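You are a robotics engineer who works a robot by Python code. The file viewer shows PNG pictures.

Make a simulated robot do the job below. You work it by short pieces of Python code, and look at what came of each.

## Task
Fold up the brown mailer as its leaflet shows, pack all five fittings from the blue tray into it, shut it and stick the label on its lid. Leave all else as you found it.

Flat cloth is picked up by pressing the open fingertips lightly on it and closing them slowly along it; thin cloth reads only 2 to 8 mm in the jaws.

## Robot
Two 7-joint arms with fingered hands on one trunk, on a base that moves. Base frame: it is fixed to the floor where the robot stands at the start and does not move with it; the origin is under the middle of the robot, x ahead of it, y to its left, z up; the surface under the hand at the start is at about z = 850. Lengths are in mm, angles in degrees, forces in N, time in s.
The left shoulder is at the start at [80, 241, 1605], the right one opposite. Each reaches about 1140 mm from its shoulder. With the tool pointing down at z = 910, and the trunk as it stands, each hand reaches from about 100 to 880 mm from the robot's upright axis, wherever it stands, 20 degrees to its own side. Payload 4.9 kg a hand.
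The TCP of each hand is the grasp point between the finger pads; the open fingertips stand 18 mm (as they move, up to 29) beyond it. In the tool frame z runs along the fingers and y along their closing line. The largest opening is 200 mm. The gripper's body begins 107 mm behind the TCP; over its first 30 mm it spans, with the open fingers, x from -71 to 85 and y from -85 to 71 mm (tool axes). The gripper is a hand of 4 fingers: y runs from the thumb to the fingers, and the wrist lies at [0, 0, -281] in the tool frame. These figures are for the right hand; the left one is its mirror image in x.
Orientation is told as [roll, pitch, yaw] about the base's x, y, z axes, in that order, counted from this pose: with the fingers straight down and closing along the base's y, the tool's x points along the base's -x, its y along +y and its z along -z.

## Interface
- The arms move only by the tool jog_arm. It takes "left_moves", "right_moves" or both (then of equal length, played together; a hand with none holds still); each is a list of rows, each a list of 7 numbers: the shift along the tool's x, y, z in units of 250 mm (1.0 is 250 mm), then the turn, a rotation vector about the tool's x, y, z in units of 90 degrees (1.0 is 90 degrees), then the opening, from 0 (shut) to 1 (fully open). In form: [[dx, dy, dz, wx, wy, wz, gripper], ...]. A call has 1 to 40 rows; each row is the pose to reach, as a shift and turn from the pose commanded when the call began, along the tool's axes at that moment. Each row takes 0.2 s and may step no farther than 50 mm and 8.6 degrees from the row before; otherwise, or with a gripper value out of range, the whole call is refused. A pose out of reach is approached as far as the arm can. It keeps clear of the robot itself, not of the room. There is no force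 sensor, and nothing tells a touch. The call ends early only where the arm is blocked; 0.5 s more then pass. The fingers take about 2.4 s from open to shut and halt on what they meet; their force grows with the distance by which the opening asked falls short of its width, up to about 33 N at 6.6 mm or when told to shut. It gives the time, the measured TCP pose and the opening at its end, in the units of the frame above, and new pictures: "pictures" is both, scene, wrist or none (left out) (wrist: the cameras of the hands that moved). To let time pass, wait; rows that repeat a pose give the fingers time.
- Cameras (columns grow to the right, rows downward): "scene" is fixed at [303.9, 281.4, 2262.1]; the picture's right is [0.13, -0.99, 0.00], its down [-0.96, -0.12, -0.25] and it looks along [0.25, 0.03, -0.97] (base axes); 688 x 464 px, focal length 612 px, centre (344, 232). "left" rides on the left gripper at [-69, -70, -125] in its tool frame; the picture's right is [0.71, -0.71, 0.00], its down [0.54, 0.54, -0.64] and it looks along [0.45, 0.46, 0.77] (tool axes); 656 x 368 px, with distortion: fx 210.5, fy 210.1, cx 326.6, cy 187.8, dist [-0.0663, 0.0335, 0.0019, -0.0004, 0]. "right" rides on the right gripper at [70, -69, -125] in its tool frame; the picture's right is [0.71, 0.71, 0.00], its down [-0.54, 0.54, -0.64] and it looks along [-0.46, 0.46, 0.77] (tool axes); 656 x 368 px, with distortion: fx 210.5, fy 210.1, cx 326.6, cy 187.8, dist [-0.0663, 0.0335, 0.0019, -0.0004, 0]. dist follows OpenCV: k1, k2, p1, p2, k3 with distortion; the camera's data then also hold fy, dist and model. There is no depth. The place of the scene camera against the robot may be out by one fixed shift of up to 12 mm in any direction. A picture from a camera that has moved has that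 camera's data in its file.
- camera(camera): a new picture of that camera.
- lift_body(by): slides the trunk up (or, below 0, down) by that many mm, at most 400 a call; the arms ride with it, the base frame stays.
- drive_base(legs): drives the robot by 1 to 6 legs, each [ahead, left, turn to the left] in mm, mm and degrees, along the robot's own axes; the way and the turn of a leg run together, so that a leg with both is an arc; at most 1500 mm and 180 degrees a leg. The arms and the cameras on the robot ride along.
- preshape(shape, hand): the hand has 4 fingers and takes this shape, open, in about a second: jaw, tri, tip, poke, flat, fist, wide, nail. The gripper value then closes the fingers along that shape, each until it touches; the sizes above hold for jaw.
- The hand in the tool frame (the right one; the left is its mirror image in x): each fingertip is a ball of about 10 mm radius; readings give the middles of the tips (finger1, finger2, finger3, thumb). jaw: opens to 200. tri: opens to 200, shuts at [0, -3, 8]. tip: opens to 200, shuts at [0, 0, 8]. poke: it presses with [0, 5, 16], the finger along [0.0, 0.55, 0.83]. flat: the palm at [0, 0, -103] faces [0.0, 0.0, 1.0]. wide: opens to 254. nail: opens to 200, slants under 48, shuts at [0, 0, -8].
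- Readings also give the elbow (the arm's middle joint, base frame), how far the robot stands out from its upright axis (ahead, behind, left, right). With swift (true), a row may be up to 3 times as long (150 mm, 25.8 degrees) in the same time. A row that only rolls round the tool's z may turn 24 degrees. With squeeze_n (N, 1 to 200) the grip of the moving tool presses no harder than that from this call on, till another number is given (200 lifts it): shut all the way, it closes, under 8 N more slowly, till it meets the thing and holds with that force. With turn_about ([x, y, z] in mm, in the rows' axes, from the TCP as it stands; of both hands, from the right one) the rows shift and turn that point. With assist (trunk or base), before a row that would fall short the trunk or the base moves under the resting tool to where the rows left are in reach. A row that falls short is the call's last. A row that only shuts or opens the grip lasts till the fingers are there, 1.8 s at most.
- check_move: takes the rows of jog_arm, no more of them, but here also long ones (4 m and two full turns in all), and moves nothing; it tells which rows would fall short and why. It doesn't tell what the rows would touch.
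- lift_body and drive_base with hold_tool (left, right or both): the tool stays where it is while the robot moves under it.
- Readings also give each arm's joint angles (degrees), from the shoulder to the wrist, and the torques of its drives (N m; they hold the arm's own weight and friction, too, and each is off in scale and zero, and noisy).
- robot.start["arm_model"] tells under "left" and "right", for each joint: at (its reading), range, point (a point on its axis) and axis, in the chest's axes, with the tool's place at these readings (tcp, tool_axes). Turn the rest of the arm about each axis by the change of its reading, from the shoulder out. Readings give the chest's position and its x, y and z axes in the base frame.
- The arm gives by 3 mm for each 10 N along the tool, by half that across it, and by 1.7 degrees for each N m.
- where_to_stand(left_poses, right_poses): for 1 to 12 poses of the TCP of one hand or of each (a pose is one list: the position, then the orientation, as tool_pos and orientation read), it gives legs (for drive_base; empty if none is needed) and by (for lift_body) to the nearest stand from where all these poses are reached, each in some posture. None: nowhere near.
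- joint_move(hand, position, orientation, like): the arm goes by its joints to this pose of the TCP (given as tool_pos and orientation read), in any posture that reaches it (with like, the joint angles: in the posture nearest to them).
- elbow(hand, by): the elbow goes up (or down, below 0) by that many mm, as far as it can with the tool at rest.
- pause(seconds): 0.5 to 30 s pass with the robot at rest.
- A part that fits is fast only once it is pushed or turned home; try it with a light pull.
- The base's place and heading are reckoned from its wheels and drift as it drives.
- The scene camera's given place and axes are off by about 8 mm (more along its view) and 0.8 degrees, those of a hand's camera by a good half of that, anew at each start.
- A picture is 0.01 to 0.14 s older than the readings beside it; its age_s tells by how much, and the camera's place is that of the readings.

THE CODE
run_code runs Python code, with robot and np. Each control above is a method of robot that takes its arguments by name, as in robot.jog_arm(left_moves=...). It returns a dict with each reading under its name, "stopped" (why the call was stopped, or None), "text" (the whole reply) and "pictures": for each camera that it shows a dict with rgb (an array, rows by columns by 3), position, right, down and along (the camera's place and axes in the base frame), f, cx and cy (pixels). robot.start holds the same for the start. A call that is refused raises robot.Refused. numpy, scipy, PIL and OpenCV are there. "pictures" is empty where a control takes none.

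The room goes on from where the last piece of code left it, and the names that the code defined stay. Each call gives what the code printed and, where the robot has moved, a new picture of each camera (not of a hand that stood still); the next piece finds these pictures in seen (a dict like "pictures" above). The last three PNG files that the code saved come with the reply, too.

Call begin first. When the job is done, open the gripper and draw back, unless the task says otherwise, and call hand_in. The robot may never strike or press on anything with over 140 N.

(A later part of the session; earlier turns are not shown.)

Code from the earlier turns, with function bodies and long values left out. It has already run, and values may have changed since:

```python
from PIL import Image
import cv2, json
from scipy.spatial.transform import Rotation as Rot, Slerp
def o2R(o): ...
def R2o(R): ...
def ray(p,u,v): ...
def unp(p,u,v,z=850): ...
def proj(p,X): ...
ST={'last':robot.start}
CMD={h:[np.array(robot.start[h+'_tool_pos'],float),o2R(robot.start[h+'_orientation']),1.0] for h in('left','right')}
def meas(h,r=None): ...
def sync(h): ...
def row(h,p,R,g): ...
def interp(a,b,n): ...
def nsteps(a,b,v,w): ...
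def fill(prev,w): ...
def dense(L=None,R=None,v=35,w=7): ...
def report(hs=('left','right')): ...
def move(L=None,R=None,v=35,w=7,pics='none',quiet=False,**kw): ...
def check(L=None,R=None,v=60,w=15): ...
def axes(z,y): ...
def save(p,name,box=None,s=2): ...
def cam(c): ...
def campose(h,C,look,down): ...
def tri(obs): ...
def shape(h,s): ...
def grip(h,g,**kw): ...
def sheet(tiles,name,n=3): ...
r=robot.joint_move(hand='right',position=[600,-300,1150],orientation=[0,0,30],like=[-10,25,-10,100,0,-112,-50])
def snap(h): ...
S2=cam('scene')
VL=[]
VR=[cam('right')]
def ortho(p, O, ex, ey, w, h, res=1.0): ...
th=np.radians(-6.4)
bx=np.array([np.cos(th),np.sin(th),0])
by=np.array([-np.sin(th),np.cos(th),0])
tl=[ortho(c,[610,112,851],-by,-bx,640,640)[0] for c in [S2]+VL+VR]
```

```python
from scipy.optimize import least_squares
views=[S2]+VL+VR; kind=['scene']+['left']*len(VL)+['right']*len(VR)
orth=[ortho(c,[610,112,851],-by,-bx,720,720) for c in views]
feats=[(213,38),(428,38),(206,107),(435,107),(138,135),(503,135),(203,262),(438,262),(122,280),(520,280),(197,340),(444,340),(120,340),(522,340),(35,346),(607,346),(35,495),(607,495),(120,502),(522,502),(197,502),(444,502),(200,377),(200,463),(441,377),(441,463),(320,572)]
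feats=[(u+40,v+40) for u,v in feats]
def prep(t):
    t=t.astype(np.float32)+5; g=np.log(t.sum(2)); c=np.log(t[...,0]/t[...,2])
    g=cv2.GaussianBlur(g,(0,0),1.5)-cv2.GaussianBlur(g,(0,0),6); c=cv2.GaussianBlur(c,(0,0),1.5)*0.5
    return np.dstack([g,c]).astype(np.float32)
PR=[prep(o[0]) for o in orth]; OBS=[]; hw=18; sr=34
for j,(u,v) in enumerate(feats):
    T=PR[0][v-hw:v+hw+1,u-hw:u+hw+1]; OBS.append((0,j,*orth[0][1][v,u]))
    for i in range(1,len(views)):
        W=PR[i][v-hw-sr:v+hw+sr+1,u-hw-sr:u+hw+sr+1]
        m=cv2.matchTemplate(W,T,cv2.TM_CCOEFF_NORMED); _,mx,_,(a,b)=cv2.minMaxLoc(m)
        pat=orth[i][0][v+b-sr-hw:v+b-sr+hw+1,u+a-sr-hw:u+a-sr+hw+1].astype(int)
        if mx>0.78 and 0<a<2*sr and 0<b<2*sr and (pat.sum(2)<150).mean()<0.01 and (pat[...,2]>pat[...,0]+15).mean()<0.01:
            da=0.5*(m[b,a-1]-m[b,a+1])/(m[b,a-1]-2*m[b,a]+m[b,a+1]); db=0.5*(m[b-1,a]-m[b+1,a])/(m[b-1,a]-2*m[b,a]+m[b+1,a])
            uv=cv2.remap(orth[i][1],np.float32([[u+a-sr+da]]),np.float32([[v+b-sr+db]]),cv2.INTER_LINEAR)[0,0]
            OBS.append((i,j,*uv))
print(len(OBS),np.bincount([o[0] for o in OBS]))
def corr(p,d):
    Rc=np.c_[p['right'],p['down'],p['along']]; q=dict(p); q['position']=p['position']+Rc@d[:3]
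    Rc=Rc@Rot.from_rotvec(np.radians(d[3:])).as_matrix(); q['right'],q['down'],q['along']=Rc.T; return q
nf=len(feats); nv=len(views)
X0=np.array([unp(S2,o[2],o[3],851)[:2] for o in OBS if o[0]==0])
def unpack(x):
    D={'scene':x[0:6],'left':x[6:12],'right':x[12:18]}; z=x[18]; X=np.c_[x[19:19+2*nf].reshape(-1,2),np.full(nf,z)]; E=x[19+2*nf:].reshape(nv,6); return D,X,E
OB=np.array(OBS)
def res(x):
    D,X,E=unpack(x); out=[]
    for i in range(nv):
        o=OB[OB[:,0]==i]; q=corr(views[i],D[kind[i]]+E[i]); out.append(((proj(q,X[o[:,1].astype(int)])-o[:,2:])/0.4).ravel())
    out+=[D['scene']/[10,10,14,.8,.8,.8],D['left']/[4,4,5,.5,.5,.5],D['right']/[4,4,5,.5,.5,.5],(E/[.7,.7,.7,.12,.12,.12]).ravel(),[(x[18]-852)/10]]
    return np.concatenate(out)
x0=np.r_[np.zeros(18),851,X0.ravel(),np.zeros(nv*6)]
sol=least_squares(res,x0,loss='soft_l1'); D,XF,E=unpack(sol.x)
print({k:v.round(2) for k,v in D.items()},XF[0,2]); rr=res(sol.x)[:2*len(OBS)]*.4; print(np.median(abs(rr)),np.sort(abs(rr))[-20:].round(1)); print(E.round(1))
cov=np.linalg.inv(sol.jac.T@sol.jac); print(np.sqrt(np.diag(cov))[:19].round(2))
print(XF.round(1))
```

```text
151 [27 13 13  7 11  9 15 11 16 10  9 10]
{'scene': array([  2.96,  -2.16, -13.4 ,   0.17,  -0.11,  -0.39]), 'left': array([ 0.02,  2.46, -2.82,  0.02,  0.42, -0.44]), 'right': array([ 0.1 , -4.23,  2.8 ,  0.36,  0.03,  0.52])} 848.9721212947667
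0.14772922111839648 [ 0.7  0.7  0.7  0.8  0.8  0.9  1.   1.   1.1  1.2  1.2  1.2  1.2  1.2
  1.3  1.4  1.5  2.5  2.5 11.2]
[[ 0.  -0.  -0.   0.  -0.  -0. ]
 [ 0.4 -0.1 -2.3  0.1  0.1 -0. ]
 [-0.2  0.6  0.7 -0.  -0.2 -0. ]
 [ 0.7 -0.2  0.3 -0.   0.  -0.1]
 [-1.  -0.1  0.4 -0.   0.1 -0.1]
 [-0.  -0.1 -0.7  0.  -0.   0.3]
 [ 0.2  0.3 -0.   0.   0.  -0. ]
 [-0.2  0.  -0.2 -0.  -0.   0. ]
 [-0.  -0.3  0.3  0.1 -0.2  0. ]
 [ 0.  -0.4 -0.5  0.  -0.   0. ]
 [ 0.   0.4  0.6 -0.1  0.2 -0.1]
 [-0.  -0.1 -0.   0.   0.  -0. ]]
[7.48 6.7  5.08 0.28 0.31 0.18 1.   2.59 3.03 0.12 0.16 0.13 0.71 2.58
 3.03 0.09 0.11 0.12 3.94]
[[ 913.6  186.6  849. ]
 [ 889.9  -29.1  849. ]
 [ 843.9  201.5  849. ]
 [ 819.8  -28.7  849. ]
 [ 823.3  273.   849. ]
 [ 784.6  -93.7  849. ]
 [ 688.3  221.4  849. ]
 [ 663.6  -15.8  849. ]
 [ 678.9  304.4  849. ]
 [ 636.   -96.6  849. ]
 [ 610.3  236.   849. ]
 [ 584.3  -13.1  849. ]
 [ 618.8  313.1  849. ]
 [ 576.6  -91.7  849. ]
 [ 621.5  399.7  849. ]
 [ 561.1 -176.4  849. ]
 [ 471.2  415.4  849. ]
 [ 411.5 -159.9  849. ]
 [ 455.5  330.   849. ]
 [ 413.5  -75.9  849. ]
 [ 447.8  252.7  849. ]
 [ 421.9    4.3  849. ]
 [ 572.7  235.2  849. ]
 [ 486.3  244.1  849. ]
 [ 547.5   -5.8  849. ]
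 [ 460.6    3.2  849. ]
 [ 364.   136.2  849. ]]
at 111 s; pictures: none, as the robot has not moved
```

```python
def mv(h,*w,**kw): return move(**{h[0].upper():list(w)},**kw)
def recal(h,n=6):
    p,R,g=CMD[h]; p=p.copy(); es=[];as_=[]
    for i in range(n):
        d=np.array([[3,0,0],[0,3,3],[-3,0,0],[0,-3,3],[0,0,4],[0,0,0]][i%6],float)
        mv(h,(p+d,),(p+d,),quiet=True); q,Q=meas(h); es.append(q-CMD[h][0]); as_.append(Rot.from_matrix(Q@R.T).as_rotvec())
    print(h,'bias',np.mean(es,0).round(2),'sd',np.std(es,0).round(2),np.degrees(np.mean(as_,0)).round(2))
    CMD[h][0]=CMD[h][0]+np.mean(es,0); CMD[h][1]=Rot.from_rotvec(np.mean(as_,0)).as_matrix()@R
def tips(h,r=None):
    r=r or ST['last']; p,R=meas(h,r); return p+np.array(r[h+'_fingertips'])@R.T
shape('left','poke')
Rl=o2R([0,0,-90])
mv('left',([560,480,900],Rl))
recal('left',12); recal('right',12)
for z in [880,875,872,870,869,868,867,866,865,864,863,862]:
    mv('left',([560,480,z],Rl),quiet=True); r=ST['last']
    print(z,r['left_tool_pos'],r['left_fingertips'][3],tips('left')[3].round(1),r['left_joint torques'])
    if tips('left')[3][2]-(z-8.4)>3: break
mv('left',([560,480,900],Rl))
```

```text
left pos [557.3 478.5 900.9] o [  0.2  -0.1 -90. ] err [-2.7 -1.5  0.9] [-0.1 -0.2  0. ] w 0.1 q [85, 38, -96, 88, 38, -84, 8] t 114.6
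left bias [-1.78 -1.32  0.66] sd [0.72 0.51 0.65] [-0.1  -0.21 -0.02]
right bias [ 0.62 -0.59 -1.74] sd [0.62 0.61 0.6 ] [-0.19 -0.21 -0.  ]
880 [561.6, 480.6, 881.5] [0.1, -0.7, 7.4] [560.8 480.7 874.1] [2.96, 26.08, 11.23, 11.16, 0.09, -0.03, 0.3]
875 [560.4, 480.1, 875.8] [0.1, -0.7, 7.4] [559.6 480.2 868.4] [3.16, 26.2, 11.14, 11.35, 0.06, 0.15, 0.21]
872 [559.5, 480.4, 872.0] [0.1, -0.7, 7.4] [558.7 480.5 864.6] [3.22, 26.26, 11.0, 11.0, 0.15, 0.19, 0.14]
870 [559.7, 479.6, 870.7] [0.1, -0.7, 7.4] [558.9 479.7 863.3] [2.51, 26.42, 11.02, 11.07, 0.09, 0.17, 0.25]
869 [560.2, 480.2, 868.3] [0.1, -0.7, 7.4] [559.4 480.3 860.9] [2.13, 26.07, 11.3, 11.49, 0.21, 0.09, 0.19]
868 [560.2, 480.3, 868.2] [0.1, -0.7, 7.4] [559.4 480.4 860.8] [1.79, 25.35, 11.02, 10.65, 0.1, 0.44, 0.17]
867 [559.9, 480.3, 868.0] [0.1, 1.2, 8.2] [561.  480.4 859.8] [1.65, 25.01, 10.26, 10.46, 0.21, 0.41, 0.27]
866 [559.9, 480.3, 867.9] [0.1, 1.2, 8.2] [561.  480.4 859.7] [1.46, 23.55, 9.83, 9.64, 0.12, 0.63, 0.23]
865 [560.0, 480.3, 867.8] [-0.4, -0.4, 7.0] [559.6 479.9 860.8] [2.76, 23.17, 9.11, 9.63, 0.05, 0.69, 0.19]
left pos [558.7 478.8 900.3] o [ -0.4   0.3 -90. ] err [-1.3 -1.2  0.3] [0.3 0.4 0. ] w 0.1 q [84, 39, -96, 87, 39, -85, 9] t 134.0
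at 134 s; pictures: scene, left
```

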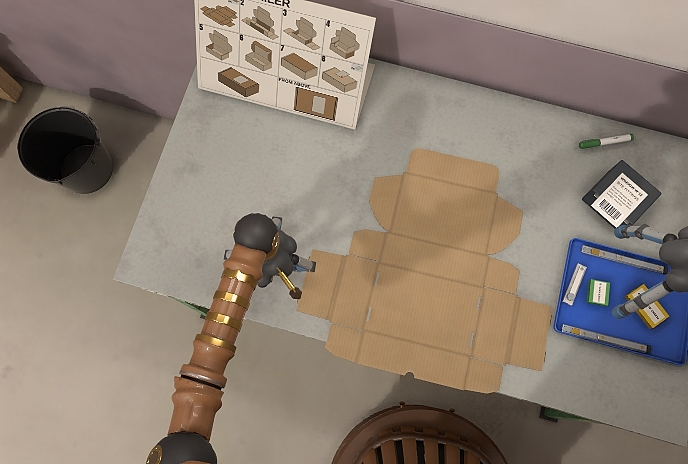

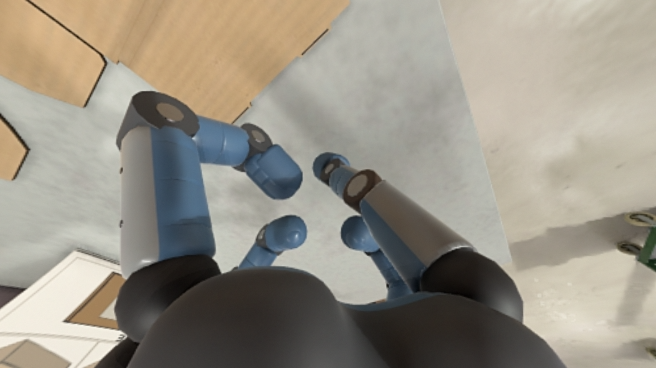

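```python
def res2(x):
    r=res(x); r[-1]=(x[18]-852.5)/0.1; return r
sol=least_squares(res2,sol.x,loss='soft_l1'); D,XF,E=unpack(sol.x); print({k:v.round(2) for k,v in D.items()})
def cam(c): return corr(robot.camera(camera=c)['pictures'][c],D[c])
CV=[corr(views[i],D[kind[i]]+E[i]) for i in range(nv)]
O=XF[[10,11,20,21]].mean(0); d=(XF[[2,4,6,10,14,16,18,20]]-XF[[3,5,7,11,15,17,19,21]]).sum(0); yaw0=np.degrees(np.arctan2(-d[0],d[1])); print(O,yaw0)
th=np.radians(yaw0); bx=np.array([np.cos(th),np.sin(th),0]); by=np.array([-np.sin(th),np.cos(th),0])
def grid(t,x0,y0,res,step=20):
    t=t.copy(); h,w=t.shape[:2]
    for k in range(-600,601,step):
        u=int(round((w-1)/2-(k-y0)/res)); v=int(round((h-1)/2-(k-x0)/res))
        if 0<=u<w: cv2.line(t,(u,0),(u,8),(255,0,0),1); cv2.putText(t,str(k),(u-12,20),0,0.35,(255,0,0),1)
        if 0<=v<h: cv2.line(t,(0,v),(8,v),(255,0,0),1); cv2.putText(t,str(k),(10,v+4),0,0.35,(255,0,0),1)
    return t
# mosaic (median over sharp, unoccluded views, both halves mirrored together)
acc=[]
for i in range(1,nv):
    for sg in (1,-1):
        t,m=ortho(CV[i],O+110*bx+sg*150*by,-by*sg,-bx,1000,1750,1/3.)
        t=t.astype(np.float32); u=m[...,0];v=m[...,1]
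        sc=np.sqrt(abs(np.gradient(u,axis=0)*np.gradient(v,axis=1)-np.gradient(u,axis=1)*np.gradient(v,axis=0)))*3
        ok=(u>2)&(u<653)&(v>2)&(v<250)&(sc>0.62)
        fing=((u>80)&(u<222)&(v>30))|((u>420)&(u<580)&(v>30))|((v>215)&(((u>225)&(u<270))|((u>380)&(u<430))))
        ok&=~fing
        if ok.sum()<1000: continue
        br=ok&(t[...,0]>t[...,2]*1.3)
        t=t*(np.array([200,160,115.])/np.median(t[br],0)); t[~ok]=np.nan; acc.append(t)
import warnings; warnings.simplefilter('ignore')
M=np.nan_to_num(np.nanmedian(np.array(acc),0)).clip(0,255).astype(np.uint8)
Image.fromarray(grid(M,110,150,1/3.)).save('a.png')
```

```text
{'scene': array([  2.92,  -2.6 , -16.38,   0.19,  -0.11,  -0.39]), 'left': array([ 0.02,  4.67, -5.43,  0.02,  0.42, -0.44]), 'right': array([ 0.11, -2.01,  0.2 ,  0.36,  0.03,  0.52])}
[516.08928736 119.93210696 852.49776239] -5.960200515095228
at 134 s; pictures: a.png
```

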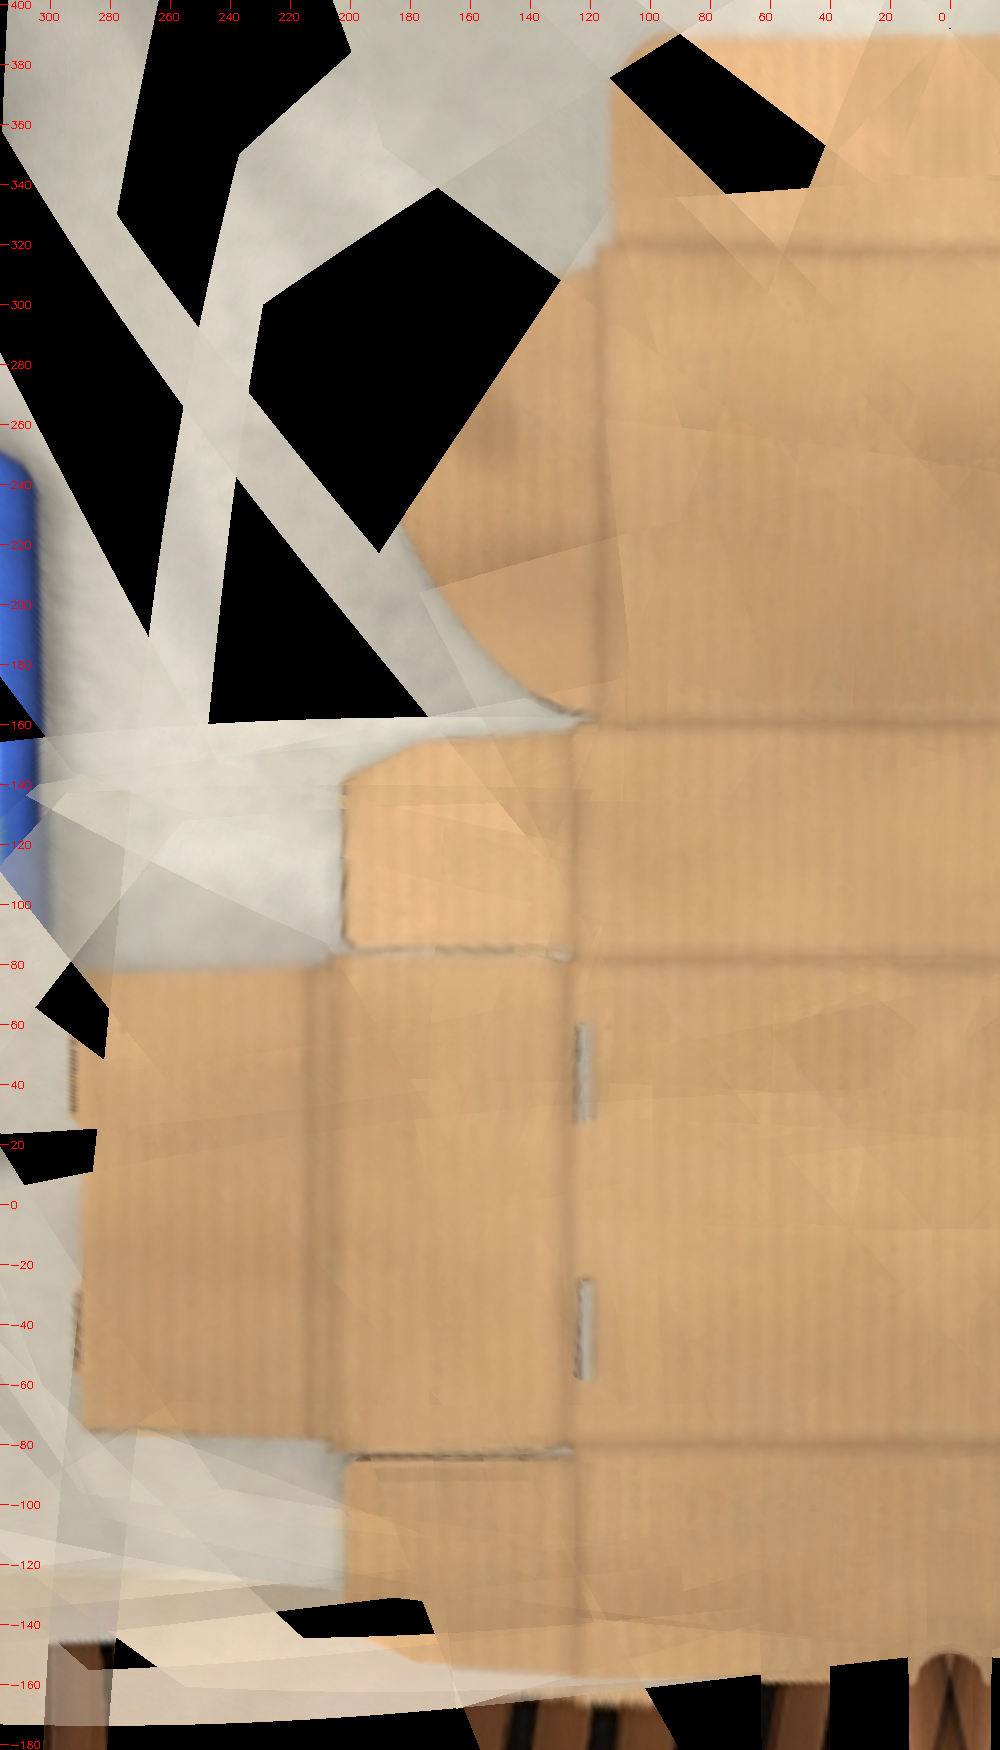

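```python
from matplotlib.path import Path as MPath
```

```text
Traceback (most recent call last):
  File "code15", line 2, in <module>
    from matplotlib.path import Path as MPath
ModuleNotFoundError: No module named 'matplotlib'
at 134 s; pictures: none, as the robot has not moved
```

```python
from scipy.spatial import cKDTree
PAN={}
def addp(n,par,hp,hd,poly): PAN[n]=dict(par=par,hp=np.array(list(hp)+[0.]),out=np.array(list(hd)+[0.]),poly=np.array(poly,float))
addp('base',None,(0,0),(1,0),[(-81,-126.5),(81,-126.5),(81,126.5),(-81,126.5)])
addp('F','base',(-81,0),(-1,0),[(-81,-124.5),(-81,124.5),(-158.5,124.5),(-158.5,10),(-150,5),(-150,-5),(-158.5,-10),(-158.5,-124.5)])
addp('B','base',(81,0),(1,0),[(81,-124.5),(81,124.5),(160,124.5),(160,-124.5)])
addp('LID','B',(160,0),(1,0),[(160,-116.5),(160,116.5),(318,116.5),(318,-116.5)])
addp('TUCK','LID',(318,0),(1,0),[(318,-112),(318,112),(374,112),(384,107),(388,97),(388,-97),(384,-107),(374,-112)])
for s,n in((1,'L'),(-1,'R')):
    m=lambda P:[(x,y*s) for x,y in P]
    addp('eF'+n,'F',(-120,124.5*s),(0,s),m([(-83.5,124.5),(-85,202),(-141,202),(-153,178),(-157,124.5)]))
    addp('eB'+n,'B',(120,124.5*s),(0,s),m([(83.5,124.5),(85,202),(141,202),(153,178),(157,124.5)]))
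    addp('S'+n,'base',(0,126.5*s),(0,s),m([(-82,126.5),(82,126.5),(82,206),(-82,206)]))
    addp('T'+n,'S'+n,(0,206*s),(0,s),m([(-78,206),(78,206),(78,213.5),(-78,213.5)]))
    addp('I'+n,'T'+n,(0,213.5*s),(0,s),m([(-78,213.5),(78,213.5),(76,290),(56,290),(56,293),(29,293),(29,290),(-29,290),(-29,293),(-56,293),(-56,290),(-76,290)]))
    addp('W'+n,'LID',(240,116.5*s),(0,s),m([(161,116.5),(164,130),(179,151),(199,168),(227,183),(240,185),(289,185),(311,116.5)]))
for n,P in PAN.items():
    po=P['poly']; g=np.array([(x,y) for x in np.arange(po[:,0].min(),po[:,0].max(),3.) for y in np.arange(po[:,1].min(),po[:,1].max(),3.) if cv2.pointPolygonTest(po.astype(np.float32),(float(x),float(y)),False)>=0])
    e=np.vstack([np.linspace(a,b,max(2,int(np.linalg.norm(b-a)/2))) for a,b in zip(po,np.roll(po,-1,0))])
    P['pts']=np.c_[np.vstack([g,e]),np.zeros(len(g)+len(e))]; P['edge']=np.c_[e,np.zeros(len(e))]
BOX={n:0. for n in PAN if n!='base'}; BOX.update(x=O[0]+0.7,y=O[1],z=851.8,yaw=yaw0,rx=0.,ry=0.)
def frames(b):
    T={'base':(Rot.from_euler('xyz',[b['rx'],b['ry'],b['yaw']],degrees=True).as_matrix(),np.array([b['x'],b['y'],b['z']]))}
    for n,P in PAN.items():
        if P['par'] is None: continue
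        Rp,tp=T[P['par']]; Rh=Rot.from_rotvec(np.cross(P['out'],[0,0,1])*np.radians(b[n])).as_matrix()
        T[n]=(Rp@Rh,tp+Rp@(P['hp']-Rh@P['hp']))
    return T
def W(n,q,b=None,**kw):
    R,t=frames({**(b or BOX),**kw})[n]; return np.array(q,float)@R.T+t
def Wd(n,q,b=None,**kw):
    R,t=frames({**(b or BOX),**kw})[n]; return np.array(q,float)@R.T
def Bp(*q): return W('base',q)
def Bd(*q): return Wd('base',q)
def toB(X): R,t=frames(BOX)['base']; return (np.array(X)-t)@R
# hand model
LK=np.array([61,40.5,24.])
def fk2(q1,q2):
    a=np.radians([q1,q1-q2,q1-1.75*q2]); return np.vstack([[56.5,-104],np.array([56.5,-104])+np.cumsum(np.c_[np.sin(a),np.cos(a)]*LK[:,None],0)])
from functools import lru_cache
@lru_cache(None)
def fik(r,z):
    s=least_squares(lambda q:fk2(*q)[3]-[r,z],[20,35],bounds=([-60,0],[90,120])); P=fk2(*s.x); P[3]=[r,z]; return P
def shape_tips(s,g):
    w=10+100*g
    if s in('jaw','tri'): return [(w,8)]*4
    if s=='poke': return [(33.7,-38.6),(33.5,-38.4),(33.7,-38.6),(0,8.2)]
    side=(146,-13) if g>0.05 else (131,-2)
    if s=='tip': return [side,(w,8),side,(w,8)]
    if s=='nail': z=np.interp(g,[0,.24,.36,1],[-8,-8,8,8]); return [side,(w,z),side,(w,z)]
def capsules(h,s,g,p,R):
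    sx=1 if h=='right' else -1; C=[]
    for nm,d,(r,z) in zip(['f1','f2','f3','th'],[(sx,0),(0,1),(-sx,0),(0,-1)],shape_tips(s,g)):
        P=fik(round(r,1),round(z,1)); Q=np.c_[P[:,0]*d[0],P[:,0]*d[1],P[:,1]]
        C+=[(nm+'a',Q[0],Q[1],11),(nm+'b',Q[1],Q[2],10),(nm+'tip',Q[2],Q[3],10)]
        C.append(('palm',Q[0]+[0,0,-12],Q[0]*[.5,.5,1]+[0,0,-45],18))
        d2=np.array([d[0]-d[1],d[0]+d[1]])*.707*48; C.append(('palm',np.r_[d2,-125],np.r_[d2*.6,-150],22))
    C+=[('palm',np.array([0,0,-145.]),np.array([0,0,-146.]),42),('wrist',np.array([0,0,-160.]),np.array([0,0,-260.]),32),('ball',np.array([0,0,-281.]),np.array([0,0,-282.]),48),('cam',np.array([70*sx,-69,-125.]),np.array([75*sx,-74,-137.]),16)]
    return [(n,p+R@a,p+R@b,r) for n,a,b,r in C]
def segd(X,a,b):
    d=b-a; t=np.clip((X-a)@d/(d@d),0,1); return np.linalg.norm(X-a-t[:,None]*d,axis=1)
def clear(caps,b=None,lim=8,skip=()):
    T=frames(b or BOX); out={}
    for n,P in PAN.items():
        if n in skip: continue
        R,t=T[n]; X=P['pts']@R.T+t; c=X.mean(0); rad=np.linalg.norm(X-c,axis=1).max()
        for cn,a,e,r in caps:
            if segd(c[None],a,e)[0]>rad+r+lim: continue
            d=segd(X,a,e).min()-r-1
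            if d<lim: out[cn+'/'+n]=round(min(d,out.get(cn+'/'+n,99)),1)
    for cn,a,e,r in caps:
        d=min(a[2],e[2])-r-850
        if d<lim: out[cn+'/table']=round(d,1)
    return {k:float(v) for k,v in out.items()}
def hh(c1,c2):
    best=(1e9,)
    for n1,a,b,r in c1:
        X=np.linspace(a,b,8)
        for n2,c,d,r2 in c2:
            x=segd(X,c,d).min()-r-r2
            if x<best[0]: best=(round(float(x),1),n1,n2)
    return best
def curcaps(h): 
    return capsules(h,ST['last'][h+'_shape'],CMD[h][2],CMD[h][0],CMD[h][1])
def overlay(c,b=None,box=None,s=3,hands=(),col=(0,255,255)):
    box=box or (0,0,c['rgb'].shape[1],c['rgb'].shape[0])
    t=cv2.resize(np.ascontiguousarray(c['rgb'][box[1]:box[3],box[0]:box[2]]),None,fx=s,fy=s,interpolation=cv2.INTER_CUBIC)
    f=lambda X:((proj(c,X)-box[:2]+.5)*s-.5)
    if b is not False:
        T=frames(b or BOX)
        for n,P in PAN.items():
            R,tt=T[n]; X=P['edge'][::2]@R.T+tt; X=X[(X-c['position'])@c['along']>0.45*np.linalg.norm(X-c['position'],axis=1)]
            if len(X):
                for u,v in f(X): cv2.circle(t,(int(round(u)),int(round(v))),1 if s>3.5 else 0,col,-1)
    for h in hands:
        for n,a,e,r in curcaps(h):
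            uv=f([a,e]).round().astype(int); cv2.line(t,tuple(map(int,uv[0])),tuple(map(int,uv[1])),(255,0,255),1)
    return t
def show(t,name='a.png'): Image.fromarray(t).save(name)
c=cam('scene'); show(overlay(c,box=(200,130,580,410),s=4,hands=['left']))
```

```text
at 134 s; pictures: a.png
```

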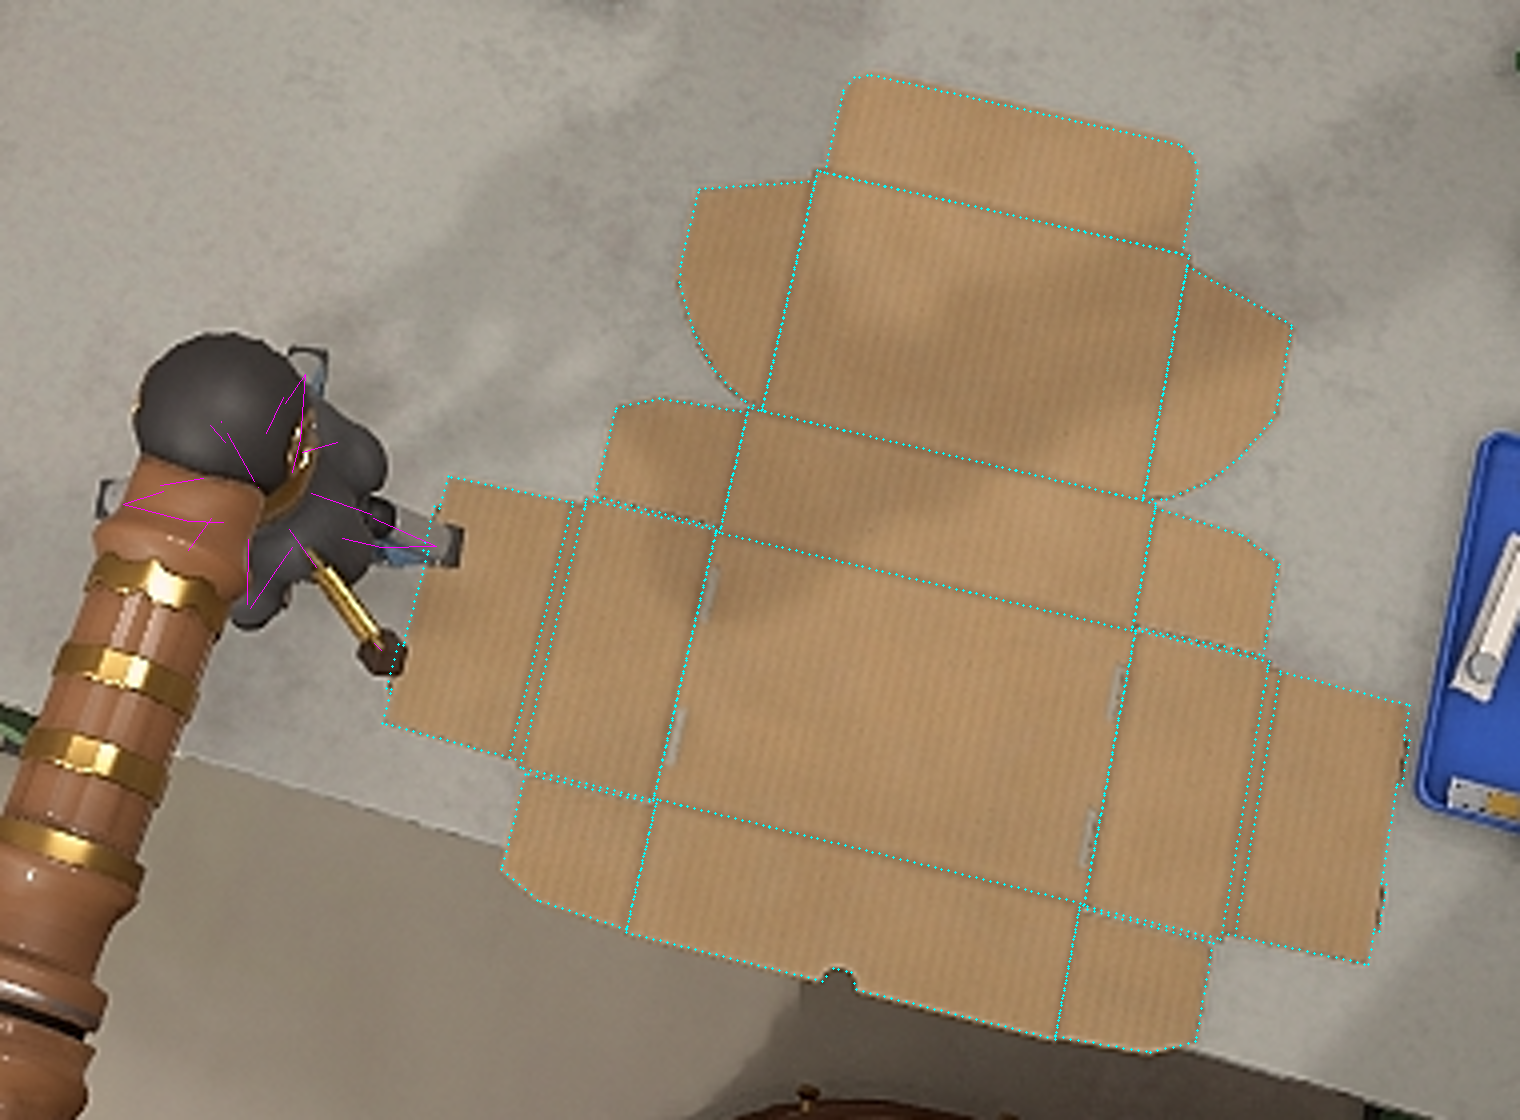

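```python
E1=unp(c,200+(230)/4,130+762/4,850); E2=unp(c,200+1400/4,130+1098/4,850); print(toB(E1),toB(E2))
def tabx(y):
    a,b=toB(E1),toB(E2); return a[0]+(b[0]-a[0])*(y-a[1])/(b[1]-a[1])
print([tabx(y) for y in (-124,0,70,124)])
def Rt(yaw,tilt=0,az=0):
    # hand pointing down with given yaw (box frame), then its z tilted by tilt towards azimuth az (box frame)
    a=np.radians(az+BOX['yaw']); ax=np.cross([0,0,-1],[np.cos(a),np.sin(a),0])
    return Rot.from_rotvec(ax*np.radians(tilt)).as_matrix()@o2R([0,0,yaw+BOX['yaw']])
def poke(tip,R): return (np.array(tip)-R@[0,0,8.2],R)
def holdpose(h,g,R,xy,press=2.0,zs=None):
    T=np.array([e for n,a,e,r in capsules(h,'jaw',g,np.zeros(3),R) if n.endswith('tip')]); low=T[T[:,2]<T[:,2].min()+2].mean(0)
    q=Bp(xy[0],xy[1],0); q[2]=(zs or 852.3)+10-press
    return q-low
RR=Rt(45,25,90); pR=holdpose('right',0.28,RR,(35,-85)); cR=capsules('right','jaw',0.28,pR,RR)
print(clear(cR)); check(R=[(pR+[0,0,80],RR),(pR,RR)])
RL=Rt(-100,25,-15)
path=[Bp(-185,70,20),Bp(-185,70,-27),Bp(-150,70,-27),Bp(-150,70,5)]+[W('F',(-81-63,70,-12),F=a) for a in range(30,131,10)]
for t,a in zip(path,[0,0,0,15]+list(range(30,131,10))):
    cL_=capsules('left','poke',1,*poke(t,RL)); print(a,toB(t).round(),clear(cL_,{**BOX,'F':a}),hh(cL_,cR),clear(cR,{**BOX,'F':a},skip=['base']))
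check(L=[poke(path[0]+[0,0,80],RL)]+[poke(t,RL) for t in path])
```

```text
[-119.47438551  369.26224289   -1.8       ] [-144.68477393 -320.40113086   -1.8       ]
[np.float64(-137.50540355427418), np.float64(-132.97262962023467), np.float64(-130.41380562521238), np.float64(-128.43985568619516)]
{'f1b/base': 6.1, 'f1tip/base': -2.4, 'thb/base': 6.0, 'thtip/base': -2.4, 'thb/B': 7.1, 'thtip/B': 6.6, 'f1tip/table': 0.3, 'thtip/table': 0.3}
every row is in reach
right fingertips at the last pose, as now bent (base frame): [[461.0, -5.0, 840.0], [474.0, 134.0, 905.0], [628.0, 119.0, 905.0], [615.0, -21.0, 840.0]]
0 [-185.   70.   20.] {} (132.5, 'f2a', 'f2a') {'thb/B': 7.1, 'thtip/B': 6.6, 'f1tip/table': 0.3, 'thtip/table': 0.3}
0 [-185.   70.  -27.] {'f1b/table': -0.7, 'f1tip/table': -0.7, 'f3b/table': -4.7, 'f3tip/table': -4.7, 'tha/table': 3.9, 'thb/table': -20.2, 'thtip/table': -35.2} (133.0, 'f2a', 'f2a') {'thb/B': 7.1, 'thtip/B': 6.6, 'f1tip/table': 0.3, 'thtip/table': 0.3}
0 [-150.   70.  -27.] {'f1b/F': 6.8, 'f1tip/F': 6.8, 'f3b/F': -6.1, 'f3tip/F': -6.2, 'thb/F': 4.7, 'thtip/F': 4.7, 'f3b/eFL': -7.4, 'f3tip/eFL': -7.4, 'f1b/table': -0.7, 'f1tip/table': -0.7, 'f3b/table': -4.7, 'f3tip/table': -4.7, 'tha/table': 3.9, 'thb/table': -20.2, 'thtip/table': -35.2} (109.0, 'f2a', 'f2b') {'thb/B': 7.1, 'thtip/B': 6.6, 'f1tip/table': 0.3, 'thtip/table': 0.3}
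15 [-150.   70.    5.] {'f3b/F': 4.8, 'f3tip/F': 4.8, 'thb/F': 1.7, 'thtip/F': -2.9, 'f3b/eFL': 4.9, 'f3tip/eFL': 4.9, 'thtip/table': -3.2} (106.8, 'f2a', 'f2a') {'thb/B': 7.1, 'thtip/B': 6.6, 'f1tip/table': 0.3, 'thtip/table': 0.3}
30 [-142.   70.   21.] {'f3b/F': 2.4, 'f3tip/F': 2.4, 'thb/F': 1.3, 'thtip/F': -1.4, 'f3b/eFL': 2.7, 'f3tip/eFL': 2.7} (103.6, 'f2a', 'f2a') {'thb/B': 7.1, 'thtip/B': 6.6, 'f1tip/table': 0.3, 'thtip/table': 0.3}
40 [-137.   70.   31.] {'f3b/F': 1.5, 'f3tip/F': 1.5, 'thb/F': 4.5, 'thtip/F': 1.0, 'f3b/eFL': 2.3, 'f3tip/eFL': 2.3} (103.4, 'f2a', 'f2a') {'thb/B': 7.1, 'thtip/B': 6.6, 'f1tip/table': 0.3, 'thtip/table': 0.3}
50 [-131.   70.   41.] {'f3b/F': 2.0, 'f3tip/F': 2.0, 'thb/F': 7.8, 'thtip/F': 1.0, 'f3b/eFL': 3.1, 'f3tip/eFL': 3.1} (102.9, 'f2a', 'f2a') {'thb/B': 7.1, 'thtip/B': 6.6, 'f1tip/table': 0.3, 'thtip/table': 0.3}
60 [-123.   70.   49.] {'f3b/F': 3.7, 'f3tip/F': 3.7, 'thtip/F': 1.0, 'f3b/eFL': 4.9, 'f3tip/eFL': 4.9} (102.3, 'f2a', 'f2a') {'thb/B': 7.1, 'thtip/B': 6.6, 'f1tip/table': 0.3, 'thtip/table': 0.3}
70 [-114.   70.   55.] {'f3b/F': 6.2, 'f3tip/F': 6.2, 'thtip/F': 1.0, 'f3b/eFL': 7.4, 'f3tip/eFL': 7.4} (100.4, 'f2b', 'f2a') {'thb/B': 7.1, 'thtip/B': 6.6, 'f1tip/table': 0.3, 'thtip/table': 0.3}
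80 [-104.   70.   60.] {'thtip/F': 1.0} (97.5, 'f2b', 'f2a') {'thb/B': 7.1, 'thtip/B': 6.6, 'f1tip/table': 0.3, 'thtip/table': 0.3}
90 [-93.  70.  63.] {'thtip/F': 1.0} (94.1, 'f2tip', 'f2a') {'thb/B': 7.1, 'thtip/B': 6.6, 'f1tip/table': 0.3, 'thtip/table': 0.3}
100 [-82.  70.  64.] {'thtip/F': 1.0} (86.5, 'f1b', 'f2a') {'thb/B': 7.1, 'thtip/B': 6.6, 'f1tip/table': 0.3, 'thtip/table': 0.3}
110 [-71.  70.  63.] {'thtip/F': 1.0} (77.1, 'f1b', 'f2a') {'thb/B': 7.1, 'thtip/B': 6.6, 'f1tip/table': 0.3, 'thtip/table': 0.3}
120 [-60.  70.  61.] {'thtip/F': 1.0} (67.7, 'f1b', 'f2a') {'thb/B': 7.1, 'thtip/B': 6.6, 'f1tip/table': 0.3, 'thtip/table': 0.3}
130 [-50.  70.  56.] {'thtip/F': 1.0} (58.7, 'f1b', 'f2a') {'f1a/F': 6.8, 'thb/B': 7.1, 'thtip/B': 6.6, 'f1a/eFR': 6.5, 'f1tip/table': 0.3, 'thtip/table': 0.3}
every row is in reach
left fingertips at the last pose, as now bent (base frame): [[447.0, 169.0, 950.0], [486.0, 193.0, 963.0], [466.0, 235.0, 949.0], [474.0, 195.0, 907.0]]
at 134 s; pictures: scene
```

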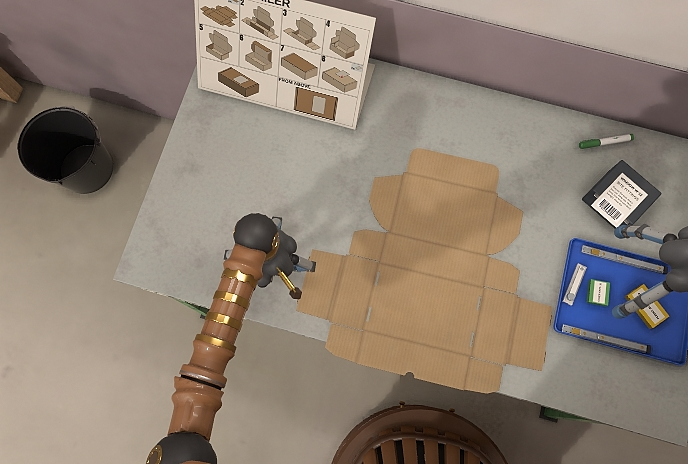

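```python
TE=(E1.copy(),E2.copy())
def tabedge(y): return TE[0][0]+(TE[1][0]-TE[0][0])*(y-TE[0][1])/(TE[1][1]-TE[0][1])
def clear(caps,b=None,lim=8,skip=()):
    T=frames(b or BOX); out={}
    for n,P in PAN.items():
        if n in skip: continue
        R,t=T[n]; X=P['pts']@R.T+t; c=X.mean(0); rad=np.linalg.norm(X-c,axis=1).max()
        for cn,a,e,r in caps:
            if segd(c[None],a,e)[0]>rad+r+lim: continue
            d=segd(X,a,e).min()-r-1
            if d<lim: out[cn+'/'+n]=round(min(d,out.get(cn+'/'+n,99)),1)
    if 'table' not in skip:
      for cn,a,e,r in caps:
        X=np.linspace(a,e,6); d=np.hypot(np.maximum(X[:,2]-850,0),np.maximum(tabedge(X[:,1])-X[:,0],0)).min()-r
        if d<lim: out[cn+'/table']=round(d,1)
    return {k:float(v) for k,v in out.items()}
RL=Rt(-90,10,0)
path=[Bp(-185,70,20),Bp(-185,70,-20),Bp(-151,70,-20),Bp(-151,70,5)]+[W('F',(-81-63,70,-12),F=a) for a in range(30,131,10)]
for t,a in list(zip(path,[0,0,0,15]+list(range(30,131,10))))[::2]:
    cL_=capsules('left','poke',1,*poke(t,RL)); print(a,toB(t).round(),clear(cL_,{**BOX,'F':a}),hh(cL_,cR))
mv('left',([560,480,980],))
move(L=[poke(path[0]+[0,0,100],RL)],R=[(pR+[0,0,100],RR,0.28)])
mv('right',(pR+[0,0,12],)); print(ST['last']['right_joint torques'])
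mv('right',(pR,),v=3); print(ST['last']['right_joint torques'],tips('right').round(1))
mv('left',poke(path[0],RL),poke(path[1],RL),v=20)
mv('left',poke(path[2],RL),v=8)
```

```text
0 [-185.   70.   20.] {} (120.2, 'f2a', 'f2a')
0 [-151.   70.  -20.] {'f1b/F': 4.4, 'f1tip/F': 4.4, 'f3b/F': 4.3, 'f3tip/F': 4.3, 'thb/F': -4.0, 'thtip/F': -5.0, 'f3b/eFL': 4.3, 'f3tip/eFL': 4.3} (102.0, 'f2a', 'f2b')
30 [-142.   70.   21.] {'f1b/F': 6.7, 'f1tip/F': 6.7, 'f3b/F': 6.7, 'f3tip/F': 6.7, 'thb/F': -2.9, 'thtip/F': -5.7, 'f3b/eFL': 7.4, 'f3tip/eFL': 7.4} (96.3, 'f2a', 'f2a')
50 [-131.   70.   41.] {'f1b/F': 6.6, 'f1tip/F': 6.6, 'f3b/F': 6.6, 'f3tip/F': 6.6, 'thb/F': 3.3, 'thtip/F': 0.2, 'f3b/eFL': 8.0, 'f3tip/eFL': 8.0} (94.7, 'f2a', 'f2a')
70 [-114.   70.   55.] {'thtip/F': 1.0} (90.9, 'f1a', 'f2a')
90 [-93.  70.  63.] {'thtip/F': 1.0} (73.5, 'f1a', 'f2a')
110 [-71.  70.  63.] {'thtip/F': 1.0} (53.6, 'f1a', 'f2a')
130 [-50.  70.  56.] {'thtip/F': 1.0} (32.7, 'f1a', 'f2a')
left pos [559.6 480.2 980.2] o [ -0.3   0.3 -90. ] err [-0.4  0.2  0.2] [0.3 0.3 0. ] w 0.1 q [85, 42, -93, 97, 42, -93, 12] t 135.1
left pos [338.9 210.1 980.1] o [  9.8   0.3 -96.1] err [0.3 1.2 0.2] [ 0.3  0.2 -0.1] w 0.1 q [89, 54, -145, 135, 19, -83, 62] t 138.4
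right pos [544.4  53.2 979.3] o [ 18.3 -17.2  36.6] err [-0.6  0.6  0.4] [-0.1  0.2  0.4] w 56.9 q [48, 32, -96, 102, 45, -75, -77] t 138.4
right pos [543.9  53.2 890.1] o [ 18.3 -17.2  36.6] err [-1.1  0.6 -0.8] [-0.1  0.2  0.4] w 56.1 q [47, 28, -98, 90, 43, -66, -83] t 139.6
[1.8, 9.91, 5.32, 11.49, 0.3, 0.67, 0.09]
right pos [544.6  53.4 883.1] o [ 18.  -17.3  36.7] err [-0.4  0.8  4.2] [-0.2 -0.1  0.4] w 56.4 q [47, 28, -98, 89, 43, -65, -84] t 140.7
[1.1, 8.23, 3.33, 7.68, 0.41, -0.15, 0.12] [[515.6  36.4 865.2]
 [520.   83.7 887. ]
 [573.8  78.5 887.6]
 [567.1  30.5 865.7]]
left pos [338.9 209.4 938. ] o [  9.8   0.3 -96. ] err [ 0.3  0.5 98.1] [ 0.3  0.2 -0. ] w 0.1 q [85, 55, -147, 129, 18, -77, 66] t 141.8
left pos [372.1 205.4 938.8] o [  9.7   0.3 -96.1] err [-0.4  0.  98.9] [ 0.3  0.3 -0.1] w 0.1 q [82, 53, -142, 127, 21, -77, 64] t 143.3
at 143 s; pictures: scene, right, left
```

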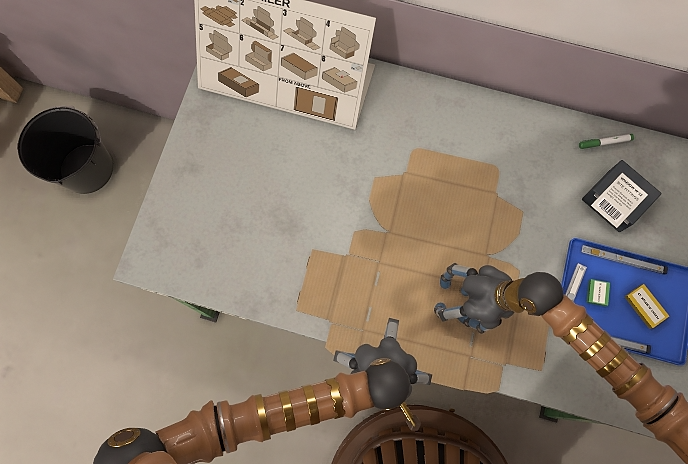

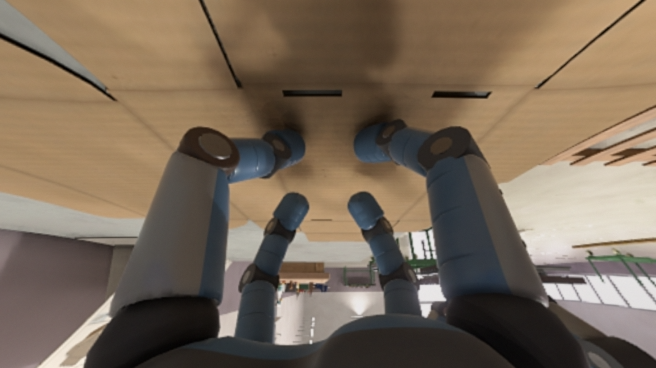

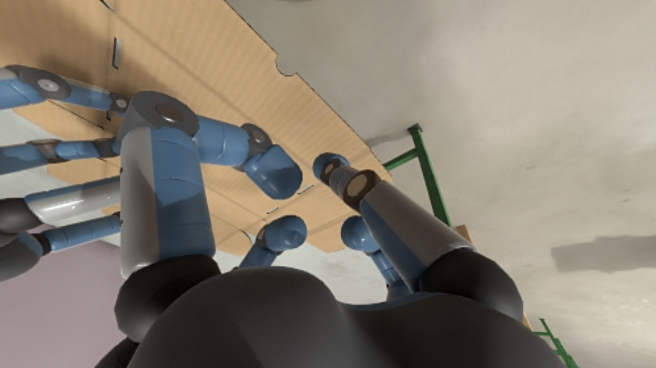

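```python
print(ST['last']['text']); print(ST['last'].keys())
```

```text
clock: 143.3
left_tool_pos: [372.1, 205.4, 938.8]
left_orientation: [9.7, 0.3, -96.1]
left_gripper_width: 0.1
left_shape: poke
left_fingertips: [[-34.8, 0.5, -38.1], [0.6, 34.0, -37.7], [34.4, -0.2, -38.9], [0.1, 0.2, 8.5]]
left_joint angles: [82.1, 53.4, -141.8, 126.8, 21.1, -77.3, 63.5]
left_joint torques: [3.17, 18.29, 8.37, 12.48, -0.27, 0.39, 0.27]
left_elbow: [149.1, 574.4, 1311.8]
right_tool_pos: [543.7, 54.6, 883.1]
right_orientation: [17.7, -17.4, 36.6]
right_gripper_width: 55.5
right_shape: jaw
right_fingertips: [[38.8, 1.9, 7.5], [0.4, 38.4, 8.1], [-38.0, 0.4, 7.6], [0.0, -36.3, 8.0]]
right_joint angles: [47.0, 28.3, -98.3, 89.2, 42.7, -65.2, -83.3]
right_joint torques: [1.68, 8.76, 3.9, 7.02, -0.03, 0.24, 0.06]
right_elbow: [251.0, -363.3, 1211.2]
left joints allow a turn about the tool's z of: [260.0, -130.0]
trunk travel left (down, up): [-623.0, 217.0]
robot x, y, heading: [1.1, 1.6, 0.1]
stands out: [617.0, 300.0, 659.0, 453.0]
chest position: [3.5, 1.3, 1605.8]
chest axes: [[1.0, 0.0, -0.0022], [0.0, 1.0, -0.0009], [0.0022, 0.0009, 1.0]]
dict_keys(['stopped', 'text', 'clock', 'left_tool_pos', 'left_orientation', 'left_gripper_width', 'left_shape', 'left_fingertips', 'left_joint angles', 'left_joint torques', 'left_elbow', 'right_tool_pos', 'right_orientation', 'right_gripper_width', 'right_shape', 'right_fingertips', 'right_joint angles', 'right_joint torques', 'right_elbow', "left joints allow a turn about the tool's z of", 'trunk travel left (down, up)', 'robot x, y, heading', 'stands out', 'chest position', 'chest axes', 'pictures'])
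at 143 s; pictures: none, as the robot has not moved
```

```python
def move(L=None,R=None,v=35,w=7,pics='none',quiet=False,tol=12,chk=True,**kw):
    out=dense(L,R,v,w); n=len(next(iter(out.values())))
    for s in range(0,n,40):
        args={h+'_moves':[row(h,*x) for x in out[h][s:s+40]] for h in out}
        if chk:
            t=robot.check_move(**args)['text']
            if 'every row is in reach' not in t: raise RuntimeError('CHECK: '+t)
        r=robot.jog_arm(pictures=pics if s+40>=n else 'none',**args,**kw); ST['last']=r
        extra=[l for l in r['text'].split('\n') if l.split(':')[0] not in r]
        if extra: print('NOTE',extra)
        for h in out: CMD[h]=list(out[h][s:s+40][-1])
        bad=[h for h in out if np.linalg.norm(meas(h)[0]-CMD[h][0])>tol]
        if r['stopped'] or bad:
            print('STOPPED:',r['stopped'],bad); report(list(out))
            for h in out: sync(h)
            raise RuntimeError('stopped')
    if not quiet: report(list(out))
    return r
def elbow(h,by):
    r=robot.elbow(hand=h,by=by); ST['last']=r; print(r[h+'_elbow'],r['stopped']); report([h])
sync('left')
elbow('left',-80)
recal('left')
check(L=[poke(t,RL) for t in path])
```

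```text
[33.0, 502.4, 1245.1] None
left pos [373.4 206.  937.7] o [  9.7   0.3 -96.1] err [ 1.3  0.6 -1.1] [0. 0. 0.] w 0.1 q [105, 41, -145, 127, 15, -84, 42] t 144.9
left bias [0.65 0.85 0.08] sd [0.66 0.81 0.79] [ 0.06 -0.06 -0.  ]
left hand would fall short: row 2, 3 (row 2: joint 3 at its end (1 is at the shoulder); short by 25.0 mm and 0.0 degrees; another posture of the arm reaches the last pose; with assist the robot looks for a place from which the rows are in reach)
left fingertips at the last pose, as now bent (base frame): [[464.0, 162.0, 954.0], [501.0, 192.0, 959.0], [471.0, 229.0, 954.0], [475.0, 194.0, 908.0]]
at 148 s; pictures: scene
```

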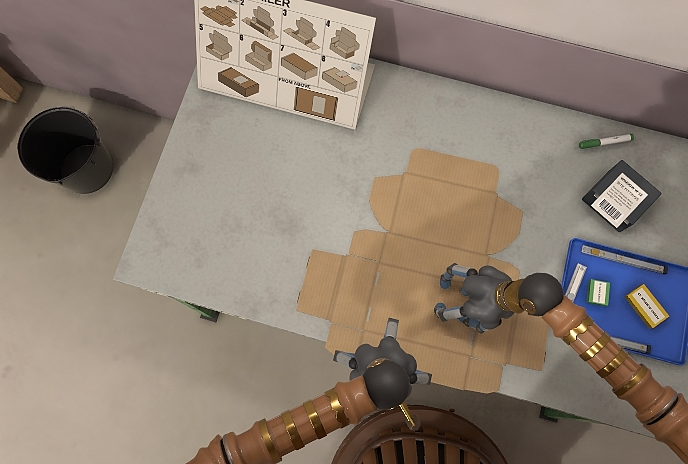

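```python
AM=robot.start['arm_model']
def fk(h,q,r=None,pts=False):
    r=r or ST['last']; m=AM[h]; R=np.eye(3); t=np.zeros(3); P=[]
    for i in range(7):
        a=np.array(m['axis'][i]); a=a/np.linalg.norm(a); p=np.array(m['point'][i]); P.append(R@p+t)
        Ri=Rot.from_rotvec(a*np.radians(q[i]-m['at'][i])).as_matrix(); t=t+R@(p-Ri@p); R=R@Ri
    C=np.array(r['chest axes']).T; c=np.array(r['chest position'])
    out=(C@(R@m['tcp']+t)+c, C@R@np.array(m['tool_axes']).T)
    return out+(np.array(P)@C.T+c,) if pts else out
for h in('left','right'):
    p,R=fk(h,ST['last'][h+'_joint angles']); print(p-meas(h)[0],R2o(R))
def iks(h,p,R,n=14,seed=0,dz=0):
    rg=np.array(AM[h]['range']); rs=np.random.RandomState(seed); out=[]
    for k in range(n):
        q0=rg[:,0]+(rg[:,1]-rg[:,0])*(0.15+0.7*rs.rand(7)); q0[5]=-80
        def f(q):
            a,B=fk(h,q); return np.r_[a+[0,0,dz]-p,Rot.from_matrix(B@R.T).as_rotvec()*300,(q-q0)*0.003]
        s=least_squares(f,q0,bounds=(rg[:,0],rg[:,1]),max_nfev=40)
        if np.linalg.norm(s.fun[:6])<1: out.append((round(float(np.minimum(s.x-rg[:,0],rg[:,1]-s.x).min())),s.x.round().astype(int).tolist(),fk(h,s.x,pts=True)[2][3].round().tolist()))
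    return sorted(out,reverse=True)
for x in iks('left',*poke(path[1],RL),n=30): print(x)
```

```text
[-4.20318575 -2.49652683  1.4972126 ] [  9.9269247    0.43011929 -96.12081306]
[-3.01887206 -3.15095134  3.122393  ] [ 17.70038236 -17.85084039  36.6333565 ]
(32, [33, -34, -19, 115, -7, -73, -23], [-100.0, 110.0, 1213.0])
(32, [28, -33, -16, 115, -6, -73, -19], [-106.0, 132.0, 1210.0])
(32, [26, -33, -16, 115, -5, -73, -18], [-107.0, 138.0, 1209.0])
(32, [25, -33, -15, 115, -5, -73, -18], [-108.0, 142.0, 1208.0])
(32, [25, -33, -15, 115, -5, -73, -18], [-108.0, 142.0, 1208.0])
(32, [24, -33, -15, 115, -5, -73, -17], [-108.0, 144.0, 1208.0])
(32, [13, -31, -10, 115, -3, -74, -10], [-115.0, 190.0, 1202.0])
(32, [12, -31, -9, 115, -3, -74, -10], [-115.0, 192.0, 1202.0])
(32, [7, -31, -7, 115, -2, -74, -7], [-116.0, 211.0, 1201.0])
(32, [4, -31, -5, 115, -2, -74, -5], [-116.0, 224.0, 1200.0])
(32, [1, -31, -4, 115, -1, -74, -4], [-116.0, 234.0, 1200.0])
(32, [-21, -31, 7, 115, 2, -74, 9], [-103.0, 317.0, 1201.0])
(32, [-27, -31, 10, 115, 3, -74, 13], [-96.0, 338.0, 1203.0])
(32, [-27, -31, 10, 115, 3, -74, 13], [-96.0, 337.0, 1203.0])
(32, [-39, -33, 15, 115, 5, -73, 20], [-79.0, 379.0, 1208.0])
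(32, [-44, -34, 17, 115, 6, -73, 23], [-69.0, 399.0, 1211.0])
(32, [-48, -34, 19, 115, 6, -73, 25], [-61.0, 412.0, 1214.0])
(31, [35, -35, -19, 115, -7, -73, -24], [-97.0, 103.0, 1215.0])
(31, [-53, -35, 21, 115, 7, -73, 29], [-48.0, 431.0, 1219.0])
(30, [40, -36, -21, 115, -8, -72, -27], [-90.0, 83.0, 1219.0])
(30, [40, -36, -21, 115, -8, -72, -28], [-89.0, 81.0, 1219.0])
(30, [-54, -36, 21, 115, 7, -72, 30], [-44.0, 436.0, 1220.0])
(29, [45, -37, -23, 115, -9, -72, -31], [-80.0, 60.0, 1225.0])
(19, [-88, -47, 29, 115, 13, -68, 58], [88.0, 541.0, 1272.0])
(0, [105, -60, -27, 115, 164, 59, 92], [192.0, -112.0, 1353.0])
at 148 s; pictures: none, as the robot has not moved
```

```python
def jmove(h,p,R,like=None,rc=True):
    kw={} if like is None else {'like':[float(x) for x in like]}
    r=robot.joint_move(hand=h,position=[float(x) for x in p],orientation=[float(x) for x in R2o(R)],**kw); ST['last']=r
    CMD[h][0]=np.array(p,float); CMD[h][1]=R
    if r['stopped']: print('STOPPED',r['stopped']); sync(h)
    report([h])
mv('left',([400,380,1050],))
jmove('left',[400,380,1050],RL,like=[0,-30,15,130,0,-90,10])
check(L=[poke(path[0]+[0,0,80],RL)]+[poke(t,RL) for t in path])
```

```text
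left pos [ 400.9  379.8 1049.4] o [  9.6   0.1 -96.2] err [ 0.9 -0.2 -0.6] [-0.2  0.2 -0.1] w 0.1 q [96, 73, -129, 134, 42, -70, 45] t 150.0
left pos [ 401.4  380.1 1049.8] o [  9.9   0.1 -95.8] err [ 1.4  0.1 -0.2] [0.1 0.1 0.2] w 0.1 q [-30, -23, 45, 134, 20, -106, -10] t 160.8
every row is in reach
left fingertips at the last pose, as now bent (base frame): [[463.0, 162.0, 953.0], [500.0, 192.0, 959.0], [470.0, 229.0, 954.0], [475.0, 195.0, 908.0]]
at 161 s; pictures: scene, left
```

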